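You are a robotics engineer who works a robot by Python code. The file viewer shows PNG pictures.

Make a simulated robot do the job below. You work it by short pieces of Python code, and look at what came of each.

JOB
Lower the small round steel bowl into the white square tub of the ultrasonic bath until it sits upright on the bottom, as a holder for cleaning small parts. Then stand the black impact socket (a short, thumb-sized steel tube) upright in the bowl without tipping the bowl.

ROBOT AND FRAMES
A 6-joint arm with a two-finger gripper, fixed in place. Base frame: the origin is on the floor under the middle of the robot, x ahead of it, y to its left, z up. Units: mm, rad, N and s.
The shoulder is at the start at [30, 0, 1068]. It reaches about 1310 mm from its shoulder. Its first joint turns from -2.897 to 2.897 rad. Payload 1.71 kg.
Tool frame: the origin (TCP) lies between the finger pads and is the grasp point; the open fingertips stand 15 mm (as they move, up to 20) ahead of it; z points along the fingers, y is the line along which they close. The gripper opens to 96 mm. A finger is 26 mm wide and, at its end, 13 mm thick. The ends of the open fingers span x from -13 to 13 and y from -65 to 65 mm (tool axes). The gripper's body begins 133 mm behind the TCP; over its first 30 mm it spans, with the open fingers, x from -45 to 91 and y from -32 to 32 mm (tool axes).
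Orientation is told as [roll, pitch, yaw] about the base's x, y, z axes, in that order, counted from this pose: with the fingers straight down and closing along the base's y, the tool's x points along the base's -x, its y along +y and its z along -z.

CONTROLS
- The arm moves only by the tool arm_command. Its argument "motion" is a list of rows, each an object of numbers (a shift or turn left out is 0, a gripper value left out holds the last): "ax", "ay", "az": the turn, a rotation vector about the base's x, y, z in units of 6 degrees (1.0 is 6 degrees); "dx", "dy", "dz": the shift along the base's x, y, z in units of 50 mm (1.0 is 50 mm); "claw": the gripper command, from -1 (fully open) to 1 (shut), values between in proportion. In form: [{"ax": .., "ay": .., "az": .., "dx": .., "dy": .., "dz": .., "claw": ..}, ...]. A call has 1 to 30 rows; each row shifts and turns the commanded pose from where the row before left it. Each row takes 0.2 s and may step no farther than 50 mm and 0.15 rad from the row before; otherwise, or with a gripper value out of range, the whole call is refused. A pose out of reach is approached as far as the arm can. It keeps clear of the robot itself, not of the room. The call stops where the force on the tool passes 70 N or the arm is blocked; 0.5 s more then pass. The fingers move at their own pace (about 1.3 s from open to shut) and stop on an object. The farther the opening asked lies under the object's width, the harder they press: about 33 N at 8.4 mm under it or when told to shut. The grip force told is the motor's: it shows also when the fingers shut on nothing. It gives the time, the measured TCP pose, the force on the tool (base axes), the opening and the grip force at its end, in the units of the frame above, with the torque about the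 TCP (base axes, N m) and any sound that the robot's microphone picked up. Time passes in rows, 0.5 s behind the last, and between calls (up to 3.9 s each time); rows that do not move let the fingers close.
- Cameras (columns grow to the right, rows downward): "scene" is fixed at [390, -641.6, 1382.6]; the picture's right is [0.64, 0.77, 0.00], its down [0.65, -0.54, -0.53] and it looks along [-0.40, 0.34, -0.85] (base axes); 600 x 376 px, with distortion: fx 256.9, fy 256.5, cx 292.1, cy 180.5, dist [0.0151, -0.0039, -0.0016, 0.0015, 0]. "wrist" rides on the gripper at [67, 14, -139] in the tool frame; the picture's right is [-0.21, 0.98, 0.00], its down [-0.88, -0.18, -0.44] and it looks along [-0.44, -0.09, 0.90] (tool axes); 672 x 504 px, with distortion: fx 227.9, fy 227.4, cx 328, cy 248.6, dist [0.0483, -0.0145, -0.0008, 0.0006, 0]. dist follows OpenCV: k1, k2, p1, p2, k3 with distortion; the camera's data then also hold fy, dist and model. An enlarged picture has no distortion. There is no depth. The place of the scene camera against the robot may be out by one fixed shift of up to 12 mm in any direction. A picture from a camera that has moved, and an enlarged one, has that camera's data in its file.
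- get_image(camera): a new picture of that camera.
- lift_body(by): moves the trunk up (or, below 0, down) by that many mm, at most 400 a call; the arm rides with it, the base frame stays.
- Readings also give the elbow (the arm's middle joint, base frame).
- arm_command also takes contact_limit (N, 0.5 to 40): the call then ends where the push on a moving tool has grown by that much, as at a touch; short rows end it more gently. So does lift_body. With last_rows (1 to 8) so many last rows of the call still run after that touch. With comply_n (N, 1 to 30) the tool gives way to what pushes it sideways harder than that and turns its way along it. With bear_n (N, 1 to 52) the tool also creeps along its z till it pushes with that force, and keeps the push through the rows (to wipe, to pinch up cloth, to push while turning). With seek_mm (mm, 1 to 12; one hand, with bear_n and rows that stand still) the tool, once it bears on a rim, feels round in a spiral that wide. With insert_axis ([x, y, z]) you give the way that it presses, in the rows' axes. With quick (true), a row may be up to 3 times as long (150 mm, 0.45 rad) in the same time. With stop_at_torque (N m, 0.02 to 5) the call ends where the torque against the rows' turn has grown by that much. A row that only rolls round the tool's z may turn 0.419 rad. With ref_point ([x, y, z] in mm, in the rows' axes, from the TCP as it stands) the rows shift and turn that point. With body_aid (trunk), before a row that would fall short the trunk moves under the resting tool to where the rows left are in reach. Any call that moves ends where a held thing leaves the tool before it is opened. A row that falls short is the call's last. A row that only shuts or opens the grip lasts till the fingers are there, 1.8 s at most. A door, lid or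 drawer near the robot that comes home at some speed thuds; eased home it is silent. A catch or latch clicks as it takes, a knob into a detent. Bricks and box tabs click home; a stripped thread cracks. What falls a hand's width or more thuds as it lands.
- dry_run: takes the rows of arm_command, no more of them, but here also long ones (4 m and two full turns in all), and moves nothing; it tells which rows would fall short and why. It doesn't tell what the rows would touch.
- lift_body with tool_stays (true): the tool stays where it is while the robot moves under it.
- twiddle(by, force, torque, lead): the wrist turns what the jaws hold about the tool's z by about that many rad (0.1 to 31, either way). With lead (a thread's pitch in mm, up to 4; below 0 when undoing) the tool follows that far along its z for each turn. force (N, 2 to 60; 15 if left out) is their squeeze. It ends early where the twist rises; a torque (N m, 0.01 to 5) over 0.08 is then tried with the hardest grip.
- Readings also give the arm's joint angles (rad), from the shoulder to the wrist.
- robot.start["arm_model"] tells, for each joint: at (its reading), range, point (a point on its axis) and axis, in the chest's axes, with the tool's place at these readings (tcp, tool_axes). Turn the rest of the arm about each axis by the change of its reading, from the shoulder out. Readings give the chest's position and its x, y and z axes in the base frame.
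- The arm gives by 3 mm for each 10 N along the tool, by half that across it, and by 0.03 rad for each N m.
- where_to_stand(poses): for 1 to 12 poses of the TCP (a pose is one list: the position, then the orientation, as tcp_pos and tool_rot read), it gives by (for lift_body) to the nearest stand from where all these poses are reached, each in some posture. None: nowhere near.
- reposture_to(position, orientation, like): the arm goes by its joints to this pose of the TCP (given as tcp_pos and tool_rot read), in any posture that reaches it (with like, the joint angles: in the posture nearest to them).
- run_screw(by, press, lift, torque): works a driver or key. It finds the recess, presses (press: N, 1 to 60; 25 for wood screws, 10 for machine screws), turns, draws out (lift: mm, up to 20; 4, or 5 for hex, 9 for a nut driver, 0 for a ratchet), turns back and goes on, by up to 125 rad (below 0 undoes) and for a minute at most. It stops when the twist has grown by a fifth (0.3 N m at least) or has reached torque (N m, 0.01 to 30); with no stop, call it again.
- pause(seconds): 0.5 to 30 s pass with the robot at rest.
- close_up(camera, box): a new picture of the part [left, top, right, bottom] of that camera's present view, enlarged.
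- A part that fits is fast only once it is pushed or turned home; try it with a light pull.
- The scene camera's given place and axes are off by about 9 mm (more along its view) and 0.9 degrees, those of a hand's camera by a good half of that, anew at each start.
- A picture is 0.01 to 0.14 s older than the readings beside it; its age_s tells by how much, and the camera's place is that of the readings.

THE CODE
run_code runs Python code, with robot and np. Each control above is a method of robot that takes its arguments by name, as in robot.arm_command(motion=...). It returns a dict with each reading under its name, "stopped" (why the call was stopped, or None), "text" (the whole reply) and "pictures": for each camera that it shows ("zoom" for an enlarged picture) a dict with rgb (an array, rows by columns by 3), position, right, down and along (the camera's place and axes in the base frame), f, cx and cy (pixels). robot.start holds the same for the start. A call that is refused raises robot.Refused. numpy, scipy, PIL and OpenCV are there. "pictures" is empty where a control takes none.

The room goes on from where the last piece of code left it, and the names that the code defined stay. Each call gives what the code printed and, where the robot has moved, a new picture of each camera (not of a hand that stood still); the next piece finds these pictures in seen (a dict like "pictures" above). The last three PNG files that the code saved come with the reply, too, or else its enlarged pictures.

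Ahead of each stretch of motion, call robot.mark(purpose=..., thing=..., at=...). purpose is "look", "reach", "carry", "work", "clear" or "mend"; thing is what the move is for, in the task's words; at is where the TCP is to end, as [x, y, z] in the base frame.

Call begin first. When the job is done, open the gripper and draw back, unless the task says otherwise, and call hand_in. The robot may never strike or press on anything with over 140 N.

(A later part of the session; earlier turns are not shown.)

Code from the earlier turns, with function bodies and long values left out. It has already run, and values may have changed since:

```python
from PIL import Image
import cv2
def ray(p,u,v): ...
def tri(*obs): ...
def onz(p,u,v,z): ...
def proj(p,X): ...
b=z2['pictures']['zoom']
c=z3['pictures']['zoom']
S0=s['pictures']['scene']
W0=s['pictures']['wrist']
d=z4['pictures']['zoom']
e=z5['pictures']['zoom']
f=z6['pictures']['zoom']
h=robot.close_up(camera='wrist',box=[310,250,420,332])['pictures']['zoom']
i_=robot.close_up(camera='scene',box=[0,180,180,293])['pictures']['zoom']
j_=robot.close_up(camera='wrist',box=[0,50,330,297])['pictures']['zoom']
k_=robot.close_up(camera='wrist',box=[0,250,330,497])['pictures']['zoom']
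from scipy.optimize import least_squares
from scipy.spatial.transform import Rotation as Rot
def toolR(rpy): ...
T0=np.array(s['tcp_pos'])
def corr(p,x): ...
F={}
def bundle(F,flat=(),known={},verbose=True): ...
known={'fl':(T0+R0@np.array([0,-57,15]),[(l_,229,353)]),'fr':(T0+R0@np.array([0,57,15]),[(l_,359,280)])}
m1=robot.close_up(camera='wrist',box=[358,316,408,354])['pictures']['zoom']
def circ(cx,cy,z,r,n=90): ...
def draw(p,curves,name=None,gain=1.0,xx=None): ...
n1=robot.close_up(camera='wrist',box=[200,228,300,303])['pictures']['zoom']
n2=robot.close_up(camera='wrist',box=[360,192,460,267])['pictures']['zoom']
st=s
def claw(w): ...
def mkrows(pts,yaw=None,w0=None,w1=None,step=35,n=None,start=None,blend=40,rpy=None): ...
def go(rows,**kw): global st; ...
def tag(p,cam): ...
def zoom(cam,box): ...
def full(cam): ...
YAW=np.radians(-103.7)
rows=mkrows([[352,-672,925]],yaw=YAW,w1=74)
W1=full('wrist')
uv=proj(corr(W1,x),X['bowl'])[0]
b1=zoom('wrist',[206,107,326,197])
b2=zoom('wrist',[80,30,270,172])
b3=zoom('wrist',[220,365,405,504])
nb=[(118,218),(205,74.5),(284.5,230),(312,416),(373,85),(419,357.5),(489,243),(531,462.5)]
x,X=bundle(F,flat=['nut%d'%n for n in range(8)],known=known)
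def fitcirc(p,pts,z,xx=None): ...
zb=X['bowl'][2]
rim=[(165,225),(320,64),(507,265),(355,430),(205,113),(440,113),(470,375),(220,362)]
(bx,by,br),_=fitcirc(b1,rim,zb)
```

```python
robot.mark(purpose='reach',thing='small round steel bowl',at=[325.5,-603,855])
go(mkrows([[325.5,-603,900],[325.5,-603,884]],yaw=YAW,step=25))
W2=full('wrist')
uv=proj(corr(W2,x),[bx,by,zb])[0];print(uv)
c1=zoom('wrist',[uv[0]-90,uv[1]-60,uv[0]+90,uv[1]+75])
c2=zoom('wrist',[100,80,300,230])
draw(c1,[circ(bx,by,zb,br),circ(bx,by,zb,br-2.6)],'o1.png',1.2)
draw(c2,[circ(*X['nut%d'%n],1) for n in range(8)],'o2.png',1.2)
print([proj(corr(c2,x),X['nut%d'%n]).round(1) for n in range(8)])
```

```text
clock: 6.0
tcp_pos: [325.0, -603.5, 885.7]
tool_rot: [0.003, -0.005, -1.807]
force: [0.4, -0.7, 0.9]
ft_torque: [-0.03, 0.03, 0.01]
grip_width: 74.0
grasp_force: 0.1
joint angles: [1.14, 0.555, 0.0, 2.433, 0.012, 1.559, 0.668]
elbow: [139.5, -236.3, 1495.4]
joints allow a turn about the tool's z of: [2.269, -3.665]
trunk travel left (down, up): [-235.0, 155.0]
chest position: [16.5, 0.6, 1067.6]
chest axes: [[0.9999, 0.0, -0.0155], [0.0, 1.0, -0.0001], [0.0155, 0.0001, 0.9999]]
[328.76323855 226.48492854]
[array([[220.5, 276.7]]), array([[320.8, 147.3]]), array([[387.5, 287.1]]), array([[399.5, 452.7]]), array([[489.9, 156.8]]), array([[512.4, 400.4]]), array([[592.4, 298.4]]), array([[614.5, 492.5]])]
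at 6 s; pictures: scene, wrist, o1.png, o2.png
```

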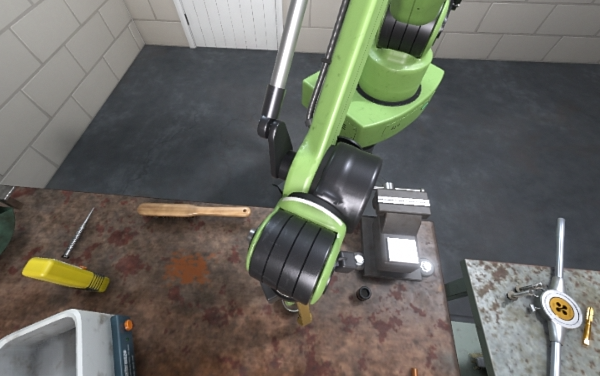

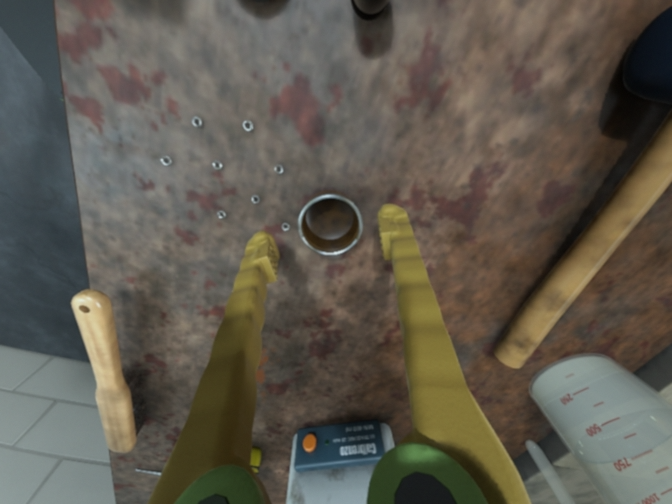

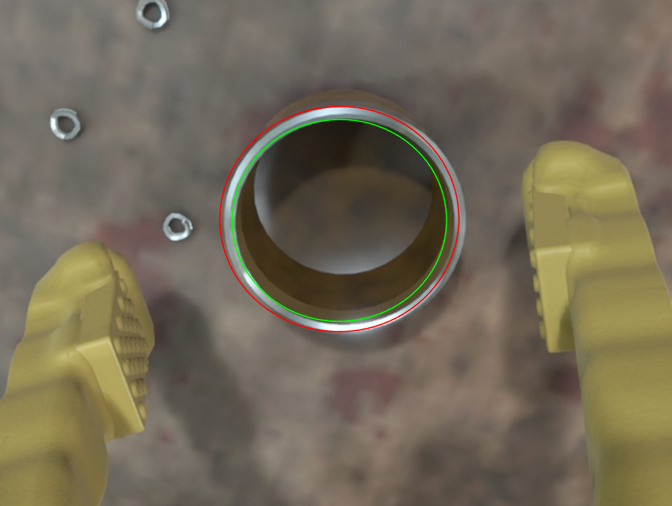

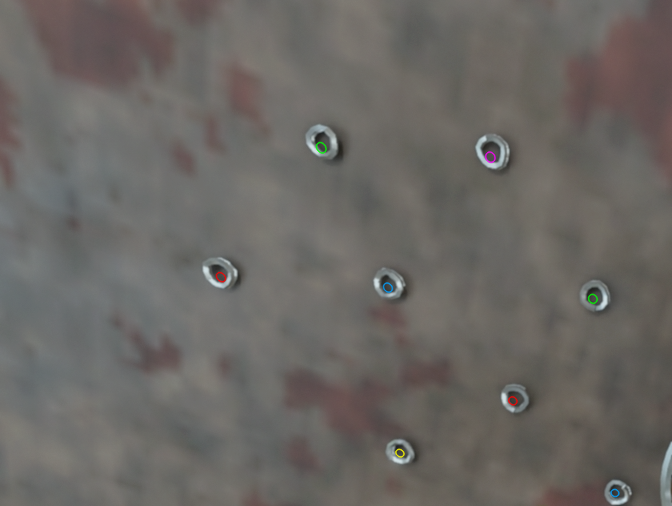

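```python
nc=[(219,272.5),(321.5,141),(388.5,283.5),(400,451.5),(492,151),(514.5,398),(594.5,295.5),(618,492)]
for n in range(8): F['nut%d'%n].append((c2,*nc[n]))
F['hole'].append((W2,86,309));F['btn'].append((W2,309.5,443))
q=corr(b1,x);F['bowl2']=[(b1,*proj(q,[bx,by,zb])[0])]
(cx_,cy_,cr_),er=fitcirc(c1,[(223,218),(466,218),(344,104),(344,333)],zb);print(cx_,cy_,cr_,er)
F['bowl2'].append((c1,*proj(corr(c1,x),[cx_,cy_,zb])[0]))
for p in (W0,b,c,f,h,j_,k_,n1,n2,m1): p['T']=T0
pads=[[(n1,352,217,1,-1),(n1,418,384,-1,-1),(n2,255,262,1,1),(n2,272,449,-1,1)],[(c1,105,344,1,-1),(c1,142,433,-1,-1),(c1,539,250,1,1),(c1,550,351,-1,1)]]
def bundle(F,verbose=True):
    names=list(F);flat=['nut%d'%n for n in range(8)]
    X0=np.array([tri(*F[n])[0] for n in names]+[[12,40,-15]]*len(pads))
    def res(v):
        x=v[:12];X=v[12:].reshape(-1,3);r=[x[0:3]/10,x[3:6]/0.0095,x[6:9]/3,x[9:12]/0.0055]
        def add(p,u,vv,P,sg):
            o,dd=ray(corr(p,x),u,vv);r.append(((P-o)/np.linalg.norm(P-o)-dd)/sg)
        for n,P in zip(names,X):
            for p,u,vv in F[n]: add(p,u,vv,P,0.002)
        z=np.array([X[names.index(n)][2] for n in flat]);r.append((z-z.mean())/0.3)
        for n,(P,obs) in known.items():
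            for p,u,vv in obs: add(p,u,vv,P,0.008)
        for obs,P in zip(pads,X[len(names):]):
            for p,u,vv,s1,s2 in obs: add(p,u,vv,p['T']+p['R']@(P*[s1,s2,1]),0.002)
        return np.concatenate(r)
    sol=least_squares(res,np.r_[np.zeros(12),X0.ravel()],loss='soft_l1',f_scale=2,x_scale='jac')
    x=sol.x[:12];X=sol.x[12:].reshape(-1,3)
    sd=np.sqrt(np.diag(np.linalg.inv(sol.jac.T@sol.jac)))[12:].reshape(-1,3)
    print('cost',sol.cost,x.round(4),X[len(names):].round(1))
    for n,P,ss in zip(names,X,sd): print(n,P.round(1),ss.round(1),tri(*[(corr(p,x),u,v) for p,u,v in F[n]])[1])
    return x,dict(zip(names,X))
x,X=bundle(F)
```

```text
326.48 -603.46 25.64 0.0
cost 18.52941726879263 [-6.8086 -9.9917 27.8472 -0.0029  0.0085  0.0034 -5.4994  1.0127 -0.1938
 -0.005   0.0074  0.0142] [[  9.1  42.8 -19.6]
 [  8.5  33.1 -24.2]]
nut0 [ 232.5 -508.6  829.7] [0.6 0.9 2.6] [0.0, 0.1, 0.3, 0.4]
nut1 [ 271.5 -497.9  829.7] [0.5 1.  2.6] [0.3, 0.3, 0.3, 0.3]
nut2 [ 266.1 -527.9  829.6] [0.5 0.9 2.6] [0.2, 0.2, 0.2, 0.1]
nut3 [ 243.1 -562.   829.7] [0.5 0.8 2.6] [0.1, 0.1, 0.3, 0.3]
nut4 [ 303.6 -515.9  829.7] [0.5 0.9 2.6] [0.1, 0.1, 0.2, 0.3]
nut5 [ 277.1 -563.5  829.7] [0.5 0.8 2.6] [0.1, 0.0, 0.0, 0.1]
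nut6 [ 308.  -551.5  829.7] [0.5 0.8 2.6] [0.2, 0.1, 0.1, 0.1]
nut7 [ 287.4 -596.3  829.7] [0.5 0.7 2.6] [0.2, 0.2, 0.2, 0.5]
bolt [ 357.  -448.8  851. ] [1.4 1.4 3.2] [0.1, 0.1]
bowl [ 355.8 -676.5  854.7] [1.2 1.1 3.2] [0.3, 0.3]
sock [ 410.2 -491.3  856.5] [1.5 1.4 3.2] [0.3, 0.3]
hole [ 113.9 -576.4  868.4] [0.7 0.7 2.7] [1.0, 0.6, 0.3, 0.7]
btn [ 163.9 -875.8  855.8] [0.8 1.  2.7] [0.7, 0.6, 0.2, 0.3]
led [ 185.1 -886.8  854.4] [0.9 1.1 2.8] [0.4, 0.2, 0.3]
punch [-151.5 -856.4  833. ] [1.6 1.6 3.2] [0.1, 1.1, 1.2]
lampbtn [  25.9 -891.2  897.2] [1.  2.  3.3] [0.1, 0.1]
tubc [ 126.2 -893.5  952.8] [1.  1.8 3.1] [0.4, 0.4]
bowl2 [ 327.8 -605.1  856.8] [0.6 0.9 2.8] [0.0, 0.0]
at 6 s; pictures: none, as the robot has not moved
```

```python
robot.mark(purpose='reach',thing='small round steel bowl',at=[327,-604,855])
rows=mkrows([[327,-604,855]],yaw=YAW,step=13)+[dict(claw=claw(40))]
go(rows)
c3=zoom('wrist',[240,180,420,315]);c4=zoom('scene',[250,260,340,330])
```

```text
clock: 8.3
tcp_pos: [327.2, -603.8, 854.6]
tool_rot: [0.003, 0.003, -1.817]
force: [0.6, 0.0, 1.0]
ft_torque: [-0.01, -0.02, 0.02]
grip_width: 48.8
grasp_force: 31.6
joint angles: [1.14, 0.607, 0.0, 2.487, 0.017, 1.564, 0.677]
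elbow: [149.8, -260.6, 1473.6]
joints allow a turn about the tool's z of: [2.269, -3.665]
trunk travel left (down, up): [-235.0, 155.0]
chest position: [16.6, 0.4, 1067.6]
chest axes: [[0.9999, 0.0, -0.0156], [0.0, 1.0, 0.0001], [0.0156, -0.0001, 0.9999]]
at 8 s; pictures: scene, wrist, 038_zoom.png, 039_zoom.png
```

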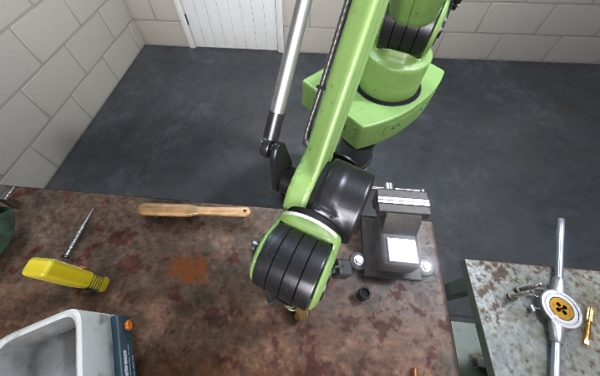

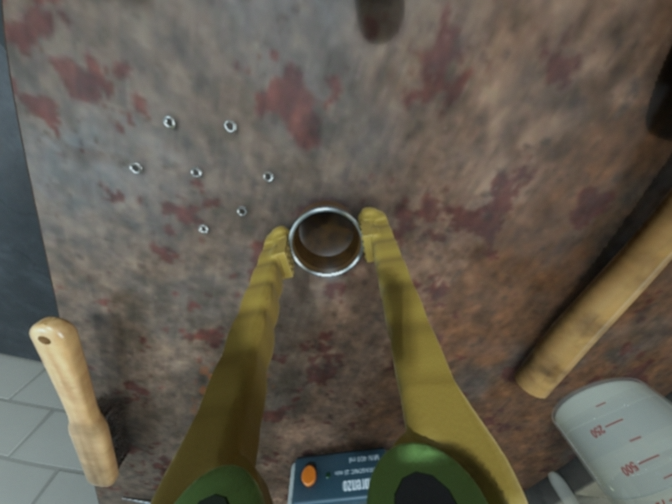

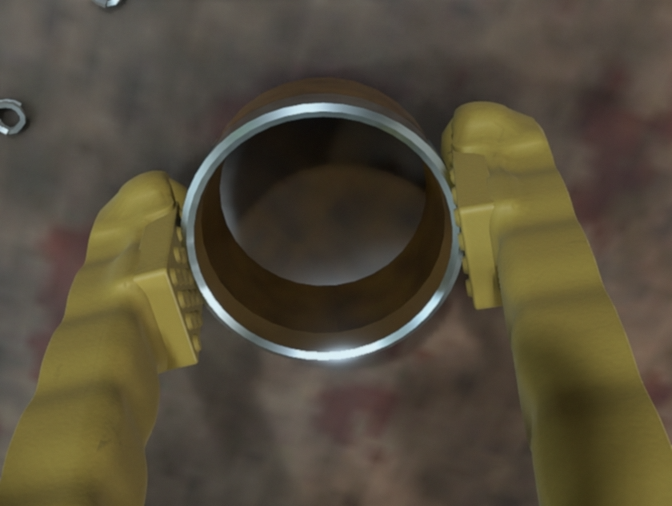

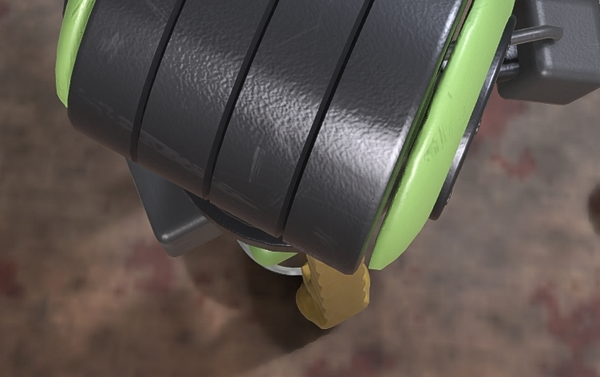

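```python
zt=X['tubc'][2]
def rrect(cx,cy,z,a,b,r,ang):
    P=[]
    for k,(s1,s2) in enumerate([(1,1),(-1,1),(-1,-1),(1,-1)]):
        for t in np.linspace(k*np.pi/2,(k+1)*np.pi/2,8): P.append([s1*(a-r)+r*np.cos(t),s2*(b-r)+r*np.sin(t),0])
    P=np.array(P+[P[0]]);return Rot.from_euler('z',ang).apply(P)+[cx,cy,z]
C=np.array([onz(corr(c,x),*uv,zt) for uv in [(53,214),(303,216),(414,430),(200,426)]]);print(C.round(1),C.mean(0))
v=(C[2]-C[1]+C[3]-C[0]);ang=np.arctan2(v[1],v[0]);print(np.degrees(ang))
tc=C.mean(0)
cv=[rrect(*tc,76,61,19,ang),rrect(*tc,70,55,13,ang)]
Image.fromarray(np.hstack([draw(c,cv),draw(b3,cv)])).save('o1.png');draw(d,cv,'o2.png')
print('jug base',onz(corr(W1,x),525,330,828),'handle',tri((corr(W1,x),482,392),(corr(W2,x),530,443)))
print('lamp top',tri((corr(i_,x),100,285),(corr(j_,x),5,425)))
print('held rim',fitcirc(c3,[(183,232),(461,232),(324,102),(324,361)],856))
```

```text
[[  100.9 -1000.5   952.8]
 [  126.3  -893.1   952.8]
 [  262.1  -927.5   952.8]
 [  234.5 -1035.3   952.8]] [ 180.95187049 -964.09031837  952.79375268]
-14.419541468878087
jug base [ 511.68479151 -944.79534282  828.        ] handle (array([ 428.4, -991.8,  861.8]), [0.6, 0.6])
lamp top (array([  38. , -908.8,  989.3]), [4.3, 4.3])
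held rim (array([ 326.45, -605.04,   25.09]), np.float64(0.29))
at 8 s; pictures: o1.png, o2.png
```

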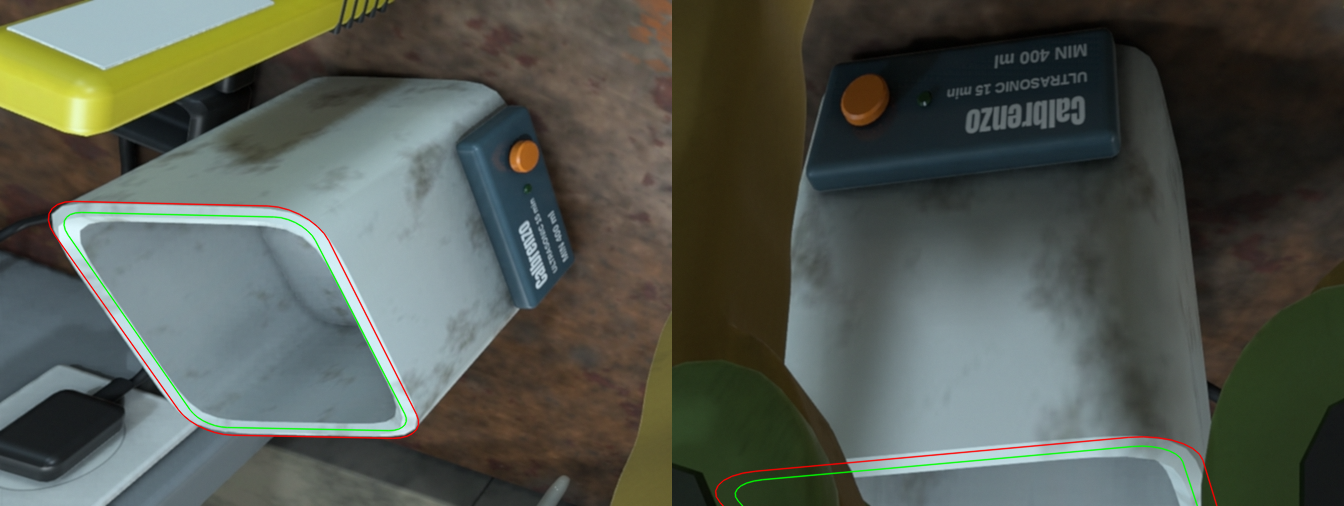

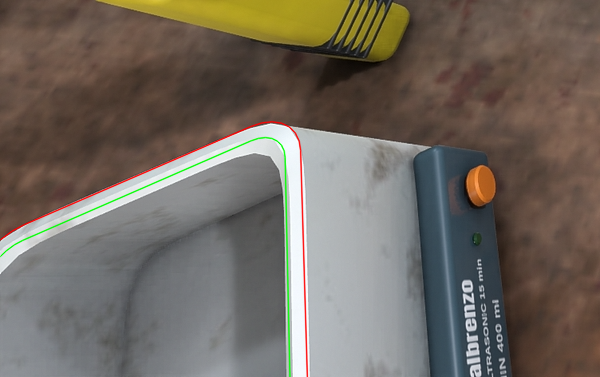

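```python
robot.mark(purpose='carry',thing='small round steel bowl',at=[181,-964,1005])
go(mkrows([[325,-608,925],[228,-848,1018],[181,-964,1005]],yaw=YAW,step=32,blend=50))
W3=full('wrist')
d1=zoom('wrist',[210,130,450,310]);d2=zoom('wrist',[240,180,420,315]);d3=zoom('scene',[0,256,190,376])
draw(d1,cv,'o1.png');Image.fromarray(d2['rgb']).save('o2.png');Image.fromarray(d3['rgb']).save('o3.png')
```

```text
clock: 12.6
tcp_pos: [182.1, -963.0, 1004.6]
tool_rot: [-0.002, 0.0, -1.808]
force: [-0.5, 0.2, 0.1]
ft_torque: [0.0, 0.01, 0.01]
grip_width: 48.8
grasp_force: 32.1
joint angles: [1.435, 0.995, 0.0, 1.745, 0.014, 1.569, 0.374]
elbow: [82.7, -416.1, 1339.4]
joints allow a turn about the tool's z of: [2.618, -3.316]
trunk travel left (down, up): [-235.0, 155.0]
chest position: [16.5, 0.4, 1067.6]
chest axes: [[0.9999, 0.0, -0.0155], [0.0, 1.0, 0.0001], [0.0155, -0.0001, 0.9999]]
at 13 s; pictures: scene, wrist, o1.png, o2.png, o3.png
```

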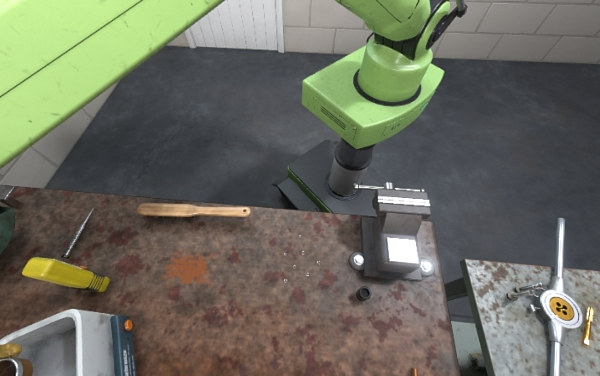

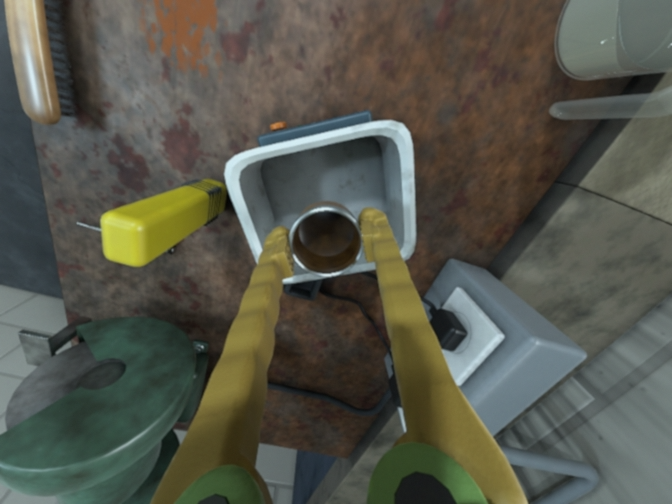

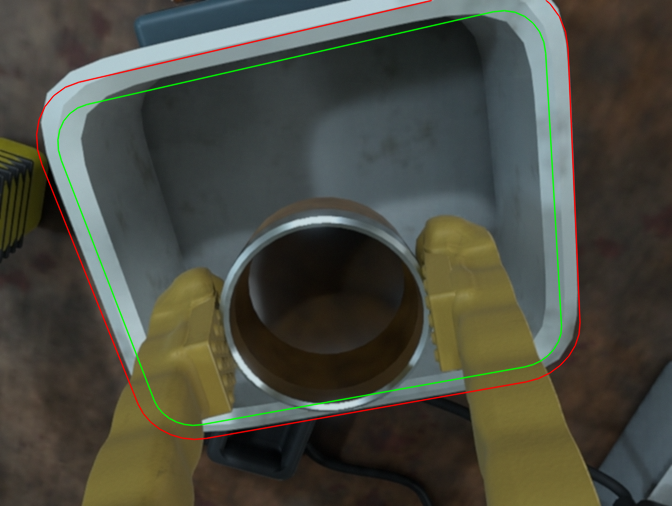

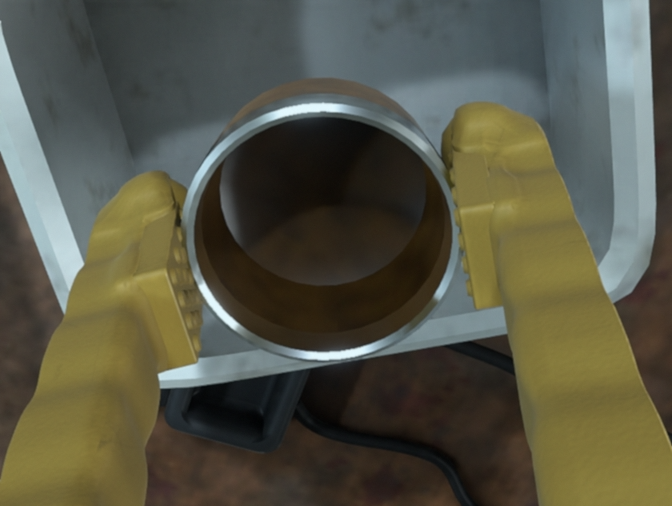

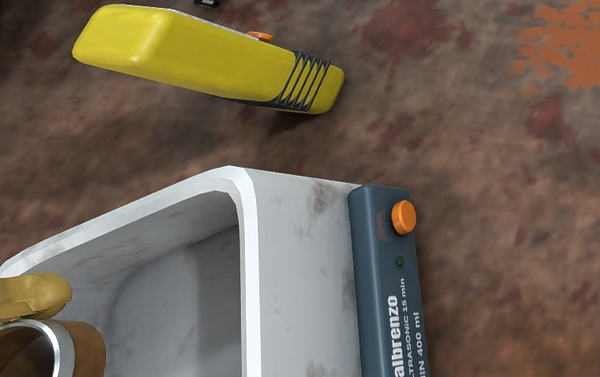

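```python
d4=zoom('wrist',[200,105,450,292])
for p in ((c,300,305),(d,140,275)): pass
print('floor corner',tri((corr(c,x),300,305),(corr(d,x),140,275)))
print('post top',tri((corr(k_,x),35,342),(corr(W3,x),585,355)))
print('lamp top',tri((corr(d3,x),118,40),(corr(W3,x),122,238)))
tc2=np.array([183,-959,953.]);cv=[rrect(*tc2,75,61,19,ang),rrect(*tc2,65,51,11,ang),rrect(tc2[0],tc2[1],838,65,51,11,ang)]
draw(d4,cv,'o1.png',1.5);draw(d3,cv,'o2.png',1.2);draw(c,cv,'o3.png',1.2);
```

```text
floor corner (array([ 163.4, -931.2,  965.2]), [13.4, 13.4])
post top (array([  374.1, -1264. ,   944.5]), [8.6, 8.6])
lamp top (array([  50. , -902.3,  992.3]), [1.2, 1.2])
at 13 s; pictures: o1.png, o2.png, o3.png
```

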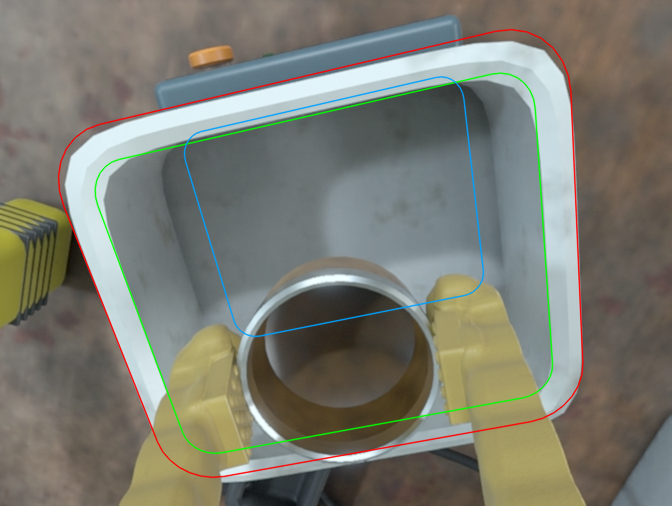

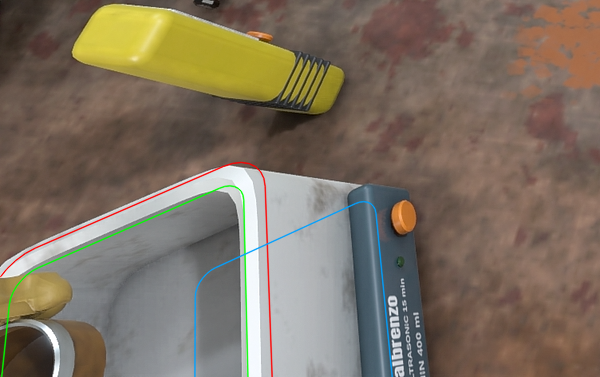

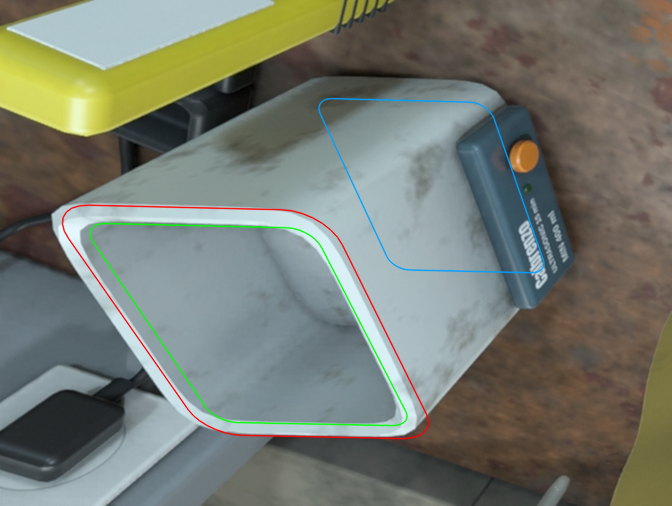

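```python
tc2=np.array([182.5,-961.5,953.]);cv=[rrect(*tc2,65,50,11,ang),rrect(tc2[0],tc2[1],865,65,50,11,ang),rrect(tc2[0],tc2[1],880,65,50,11,ang)]
draw(d4,cv,'o1.png',1.5);draw(d3,cv,'o2.png',1.2);draw(c,cv,'o3.png',1.2);
```

```text
at 13 s; pictures: o1.png, o2.png, o3.png
```

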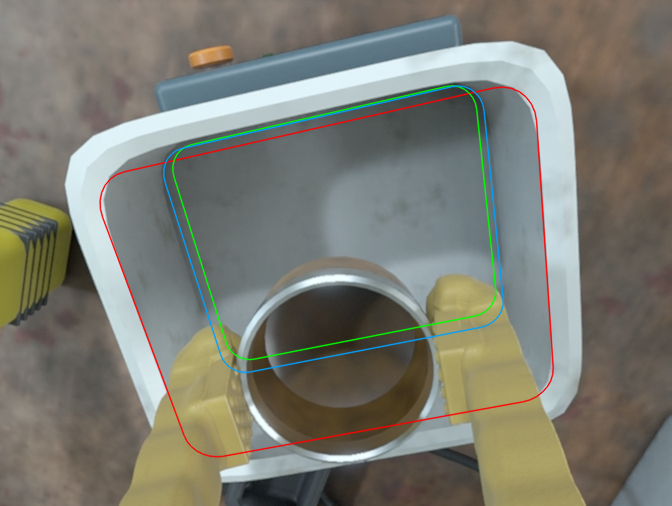

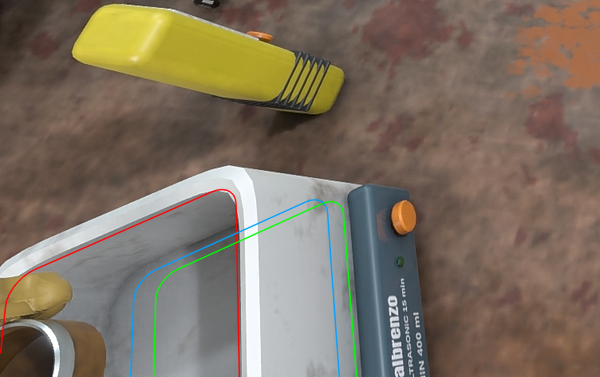

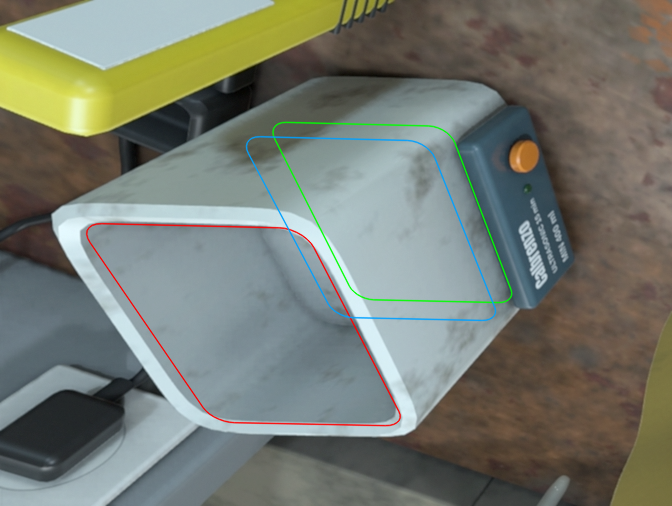

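```python
robot.mark(purpose='carry',thing='small round steel bowl',at=[183,-960,910])
go(mkrows([[183,-960,932]],yaw=YAW,step=20))
go([dict(dz=-2.0/50)]*25,contact_limit=3)
e1=zoom('wrist',[240,180,420,315])
```

```text
clock: 14.0
tcp_pos: [180.6, -961.2, 932.3]
tool_rot: [-0.002, -0.002, -1.808]
force: [0.0, -0.3, -0.7]
ft_torque: [-0.01, 0.0, 0.0]
grip_width: 48.8
grasp_force: 32.5
joint angles: [1.433, 1.037, 0.0, 1.868, 0.014, 1.567, 0.375]
elbow: [88.1, -427.5, 1321.4]
joints allow a turn about the tool's z of: [2.618, -3.316]
trunk travel left (down, up): [-235.0, 155.0]
chest position: [16.5, 0.4, 1067.7]
chest axes: [[0.9999, 0.0, -0.0155], [0.0, 1.0, 0.0001], [0.0155, -0.0001, 0.9999]]
clock: 16.6
tcp_pos: [180.5, -960.1, 914.1]
tool_rot: [-0.002, -0.002, -1.808]
force: [-1.1, -0.6, 0.5]
ft_torque: [-0.01, -0.03, 0.01]
grip_width: 48.8
grasp_force: 32.4
joint angles: [1.433, 1.049, 0.0, 1.895, 0.014, 1.567, 0.375]
elbow: [90.0, -429.9, 1317.3]
joints allow a turn about the tool's z of: [2.618, -3.316]
trunk travel left (down, up): [-235.0, 155.0]
chest position: [16.4, 0.3, 1067.6]
chest axes: [[0.9999, 0.0, -0.0154], [0.0, 1.0, 0.0002], [0.0154, -0.0002, 0.9999]]
stopped in row 11: the force on the tool changed by as much as was asked; the commanded pose now lies on the row's line, as far along as the tool got
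at 17 s; pictures: scene, wrist, 050_zoom.png
```

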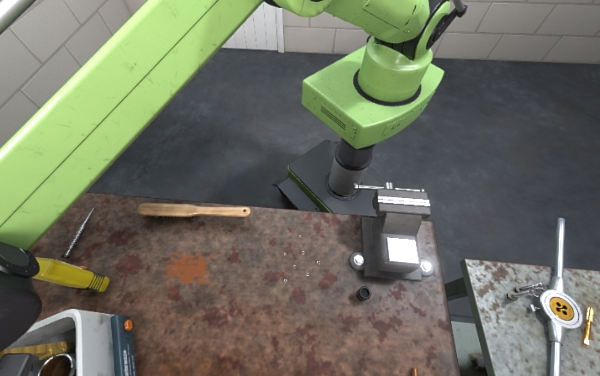

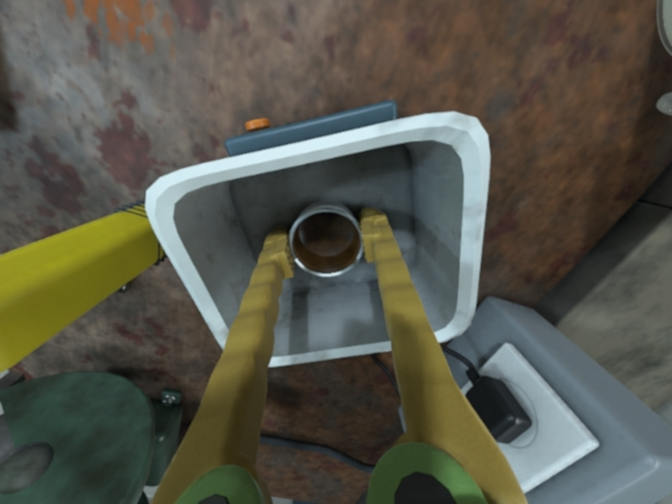

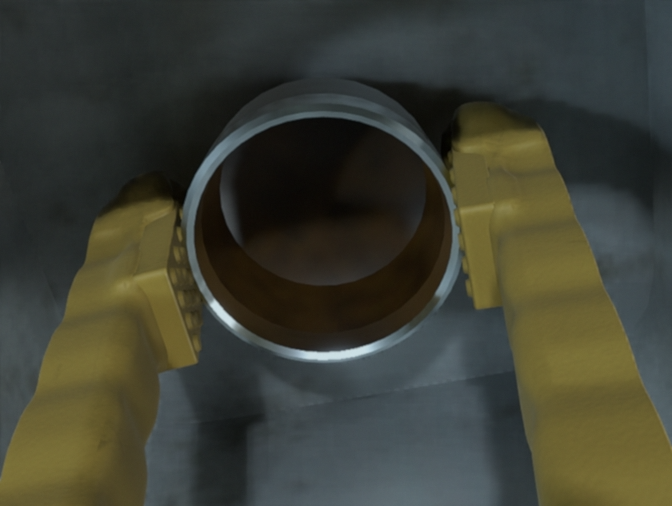

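```python
W4=full('wrist');e2=zoom('wrist',[130,90,510,375])
tc2=np.array([182,-960,953.]);cv=[rrect(*tc2,65,51,11,ang),rrect(tc2[0],tc2[1],886.5,65,51,11,ang)]
draw(e2,cv,'o1.png',1.5)
v1=zoom('scene',[320,170,480,310]);Image.fromarray(v1['rgb']).save('o2.png')
Image.fromarray(W0['rgb'][240:400,370:570]).resize((800,640),Image.BICUBIC).save('o3.png')
print('bowl in tub',fitcirc(e1,[(183,232),(461,232),(324,102),(324,361)],915.5))
```

```text
bowl in tub (array([ 181.45, -963.  ,   25.23]), np.float64(0.3))
at 17 s; pictures: o1.png, o2.png, o3.png
```

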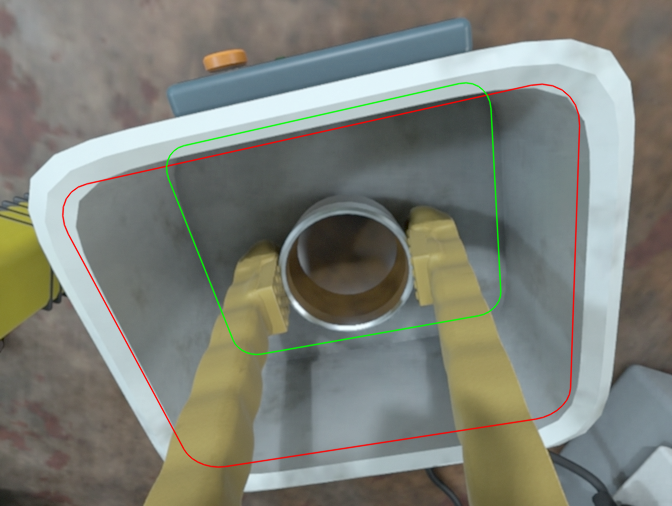

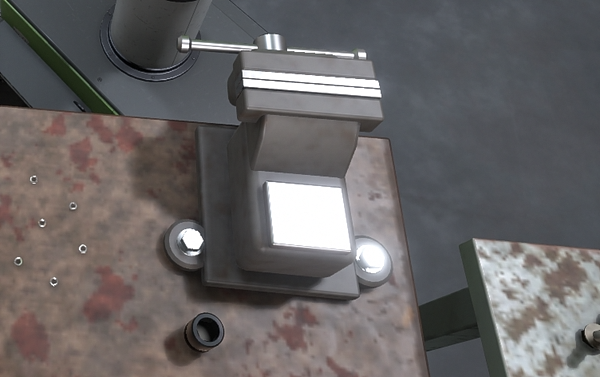

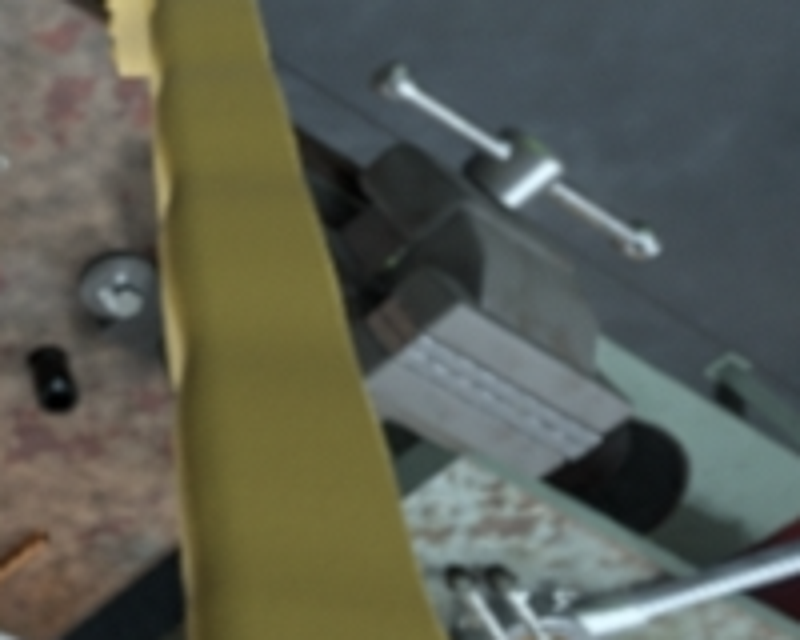

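```python
print(tri((corr(v1,x),243,79),(corr(W0,x),473.5,326)),tri((corr(v1,x),381,89),(corr(W0,x),517,351.7)))
for uv in [(268,182),(342,188),(349,250),(272,244)]: print('anvil',onz(corr(v1,x),*uv,915).round())
for uv in [(244,110),(383,121)]: print('jaw front',onz(corr(v1,x),*uv,965).round())
for uv in [(205,285),(360,297)]: print('base',onz(corr(v1,x),*uv,835).round())
print('socket',onz(corr(v1,x),208.5,329,856.5))
```

```text
(array([ 304.5, -364.6,  947.3]), [0.7, 0.7]) (array([ 375.8, -294.3,  947.7]), [0.6, 0.6])
anvil [ 367. -398.  915.]
anvil [ 405. -360.  915.]
anvil [ 435. -393.  915.]
anvil [ 398. -431.  915.]
jaw front [ 324. -395.  965.]
jaw front [ 392. -327.  965.]
base [ 387. -462.  835.]
base [ 471. -375.  835.]
socket [ 410.10091195 -490.44679184  856.5       ]
at 17 s; pictures: none, as the robot has not moved
```

```python
Tb=np.array(st['tcp_pos']);Rb=toolR(st['tool_rot'])
robot.mark(purpose='clear',thing='small round steel bowl',at=[181,-960,995])
go([dict(claw=claw(66))]+mkrows([[181,-960,995]],step=24))
g1=zoom('wrist',[240,130,420,265])
draw(g1,[circ(181.5,-963,915.5,25.1)],'o1.png',1.3);
```

```text
clock: 18.8
tcp_pos: [180.8, -959.6, 995.9]
tool_rot: [-0.002, -0.002, -1.808]
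force: [-0.5, 0.7, 0.0]
ft_torque: [0.03, 0.01, 0.0]
grip_width: 66.2
grasp_force: 0.0
joint angles: [1.433, 0.991, 0.0, 1.768, 0.012, 1.567, 0.375]
elbow: [88.1, -412.1, 1343.3]
joints allow a turn about the tool's z of: [2.618, -3.316]
trunk travel left (down, up): [-235.0, 155.0]
chest position: [16.4, 0.1, 1067.6]
chest axes: [[0.9999, 0.0, -0.0155], [0.0, 1.0, 0.0003], [0.0155, -0.0003, 0.9999]]
at 19 s; pictures: scene, wrist, o1.png
```

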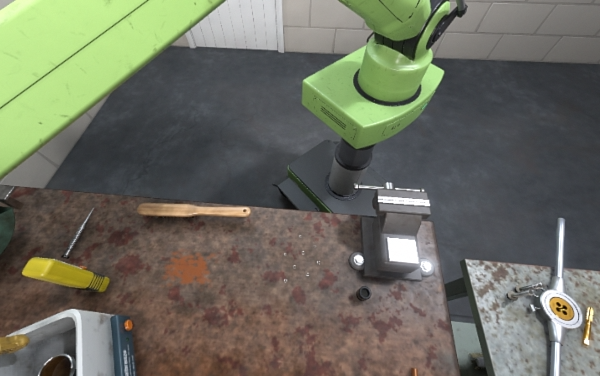

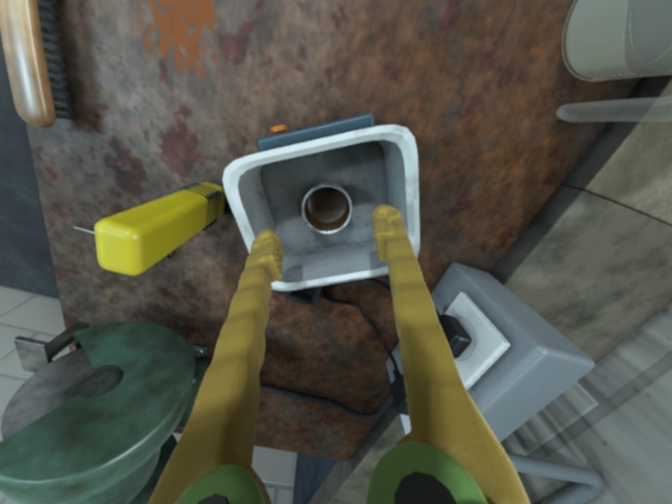

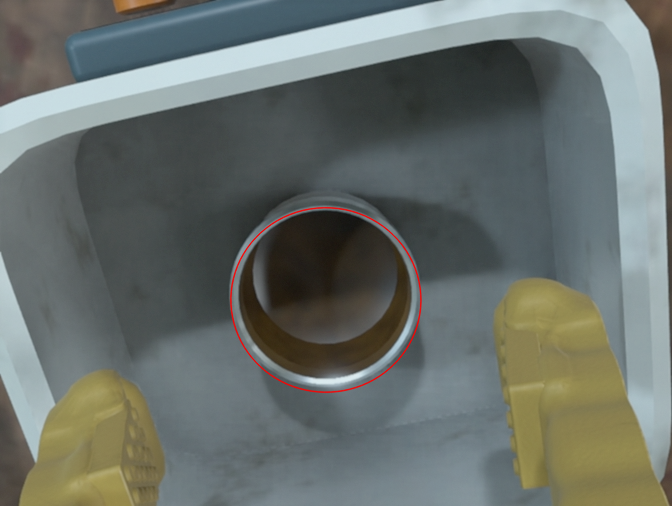

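```python
robot.mark(purpose='reach',thing='black impact socket',at=[409,-490,897])
rows=mkrows([[240,-840,1000],[405,-500,950],[409,-490,897]],yaw=YAW,w1=42,step=34,blend=60)
dr=robot.dry_run(motion=rows)['text'];print(len(rows),dr)
if dr.startswith('every row is in reach'):
    go(rows)
    h1=zoom('wrist',[265,175,395,272]);W5=full('wrist')
    h2=zoom('scene',[335,268,405,312])
    sx,sy,sz=X['sock'];cs=[circ(sx,sy,sz,11.7),circ(sx,sy,sz-29,11.7)]
    draw(h1,cs,'o1.png',1.4);draw(h2,cs,'o2.png',1.4)
```

```text
21 every row is in reach
clock: 23.3
tcp_pos: [410.7, -491.3, 896.9]
tool_rot: [0.0, -0.002, -1.808]
force: [-0.4, 0.6, -0.2]
ft_torque: [0.01, 0.0, 0.02]
grip_width: 42.5
grasp_force: 0.1
joint angles: [0.935, 0.461, 0.0, 2.468, 0.012, 1.56, 0.874]
elbow: [163.7, -177.5, 1515.4]
joints allow a turn about the tool's z of: [2.094, -3.84]
trunk travel left (down, up): [-235.0, 155.0]
chest position: [16.6, 0.4, 1067.6]
chest axes: [[0.9999, 0.0, -0.0156], [0.0, 1.0, 0.0001], [0.0156, -0.0001, 0.9999]]
at 23 s; pictures: scene, wrist, o1.png, o2.png
```

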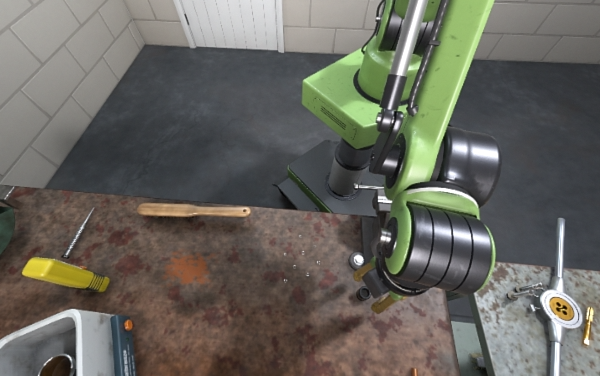

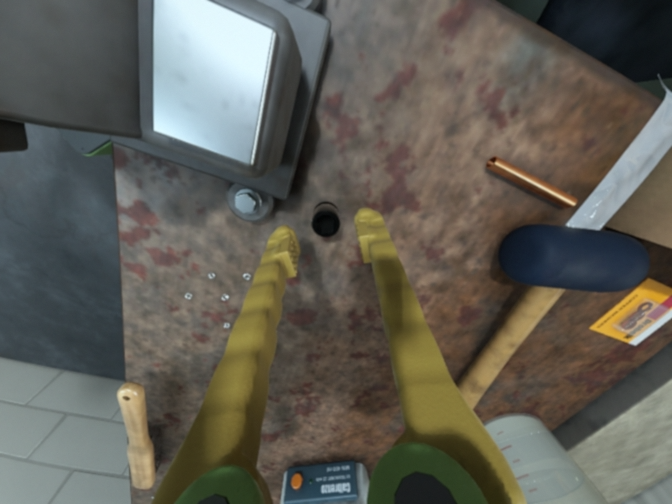

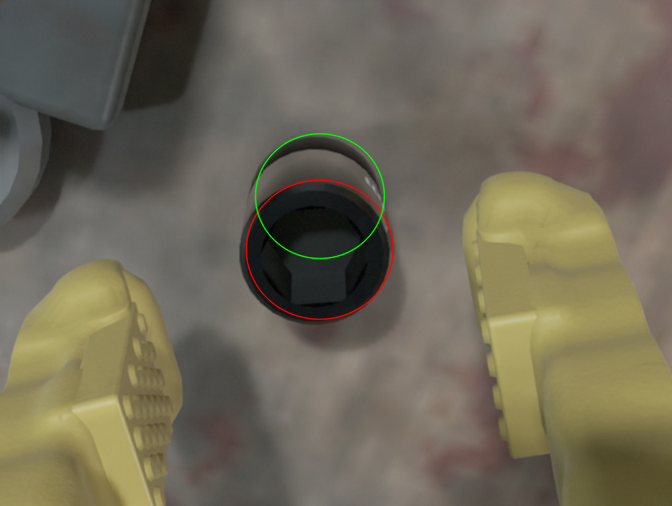

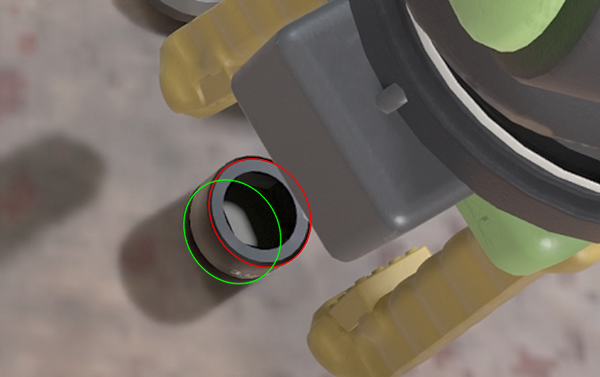

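```python
# ortho-rectify stored pictures onto the bench and match patches
gx=np.arange(-50,620,0.7);gy=np.arange(-1000,-380,0.7);GX,GY=np.meshgrid(gx,gy)
def ortho(p,z=828.):
    q=corr(p,x);P=np.stack([GX,GY,np.full_like(GX,z)],-1)-q['position']
    Z=P@q['along'];u=P@q['right']/Z;v=P@q['down']/Z;r2=u*u+v*v
    k=np.array(q.get('dist',np.zeros(5)));m=1+k[0]*r2+k[1]*r2*r2
    U=(u*m+2*k[2]*u*v+k[3]*(r2+2*u*u))*q['f']+q['cx'];V=(v*m+k[2]*(r2+2*v*v)+2*k[3]*u*v)*q.get('fy',q['f'])+q['cy']
    H,Wd=p['rgb'].shape[:2];ok=(Z>0)&(r2<2.6)&(U>1)&(U<Wd-2)&(V>1)&(V<H-2)
    im=cv2.remap(p['rgb'],U.astype(np.float32),V.astype(np.float32),cv2.INTER_CUBIC);im[~ok]=0;return im,ok
views=[S0,W0,W1,W2,W3,W5];O=[ortho(p) for p in views]
def prep(im):
    g_=np.log(im[...,1].astype(np.float32)+8);return cv2.GaussianBlur(g_,(0,0),2)-cv2.GaussianBlur(g_,(0,0),12)
G=[prep(o[0]) for o in O];tracks=[];R_=30;M_=9
for yy in range(45,len(gy)-45,36):
    for xx in range(45,len(gx)-45,36):
        if not O[0][1][yy-R_:yy+R_+1,xx-R_:xx+R_+1].all(): continue
        t=G[0][yy-R_:yy+R_+1,xx-R_:xx+R_+1]
        if np.abs(t).max()>0.42: continue
        obs=[(0,*proj(corr(S0,x),[gx[xx],gy[yy],828.])[0])]
        for k in range(1,6):
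            sl=np.s_[yy-R_-M_:yy+R_+M_+1,xx-R_-M_:xx+R_+M_+1]
            if not O[k][1][sl].all(): continue
            r=cv2.matchTemplate(G[k][sl],t,cv2.TM_CCOEFF_NORMED);_,mx,_,(u,v)=cv2.minMaxLoc(r)
            if mx<0.88 or min(u,v)==0 or max(u,v)==2*M_: continue
            du=.5*(r[v,u-1]-r[v,u+1])/(r[v,u-1]-2*mx+r[v,u+1]);dv=.5*(r[v-1,u]-r[v+1,u])/(r[v-1,u]-2*mx+r[v+1,u])
            obs.append((k,*proj(corr(views[k],x),[gx[xx]+(u+du-M_)*.7,gy[yy]+(v+dv-M_)*.7,828.])[0]))
        if len(obs)>1: tracks.append(((gx[xx],gy[yy]),obs))
print(len(tracks),np.bincount([o[0] for t in tracks for o in t[1]]))
Image.fromarray(np.vstack([np.hstack([o[0] for o in O[:3]]),np.hstack([o[0] for o in O[3:]])])).resize((1437,886)).save('o1.png')
h3=zoom('scene',[358,286,408,318]);h4=zoom('wrist',[298,198,354,240]);h5=zoom('wrist',[255,190,395,295])
Image.fromarray(np.hstack([draw(h4,[],gain=2.0),h5['rgb']])).save('o2.png');Image.fromarray(h3['rgb']).save('o3.png')
```

```text
179 [179 116  77  85  22  75]
at 23 s; pictures: o1.png, o2.png, o3.png
```

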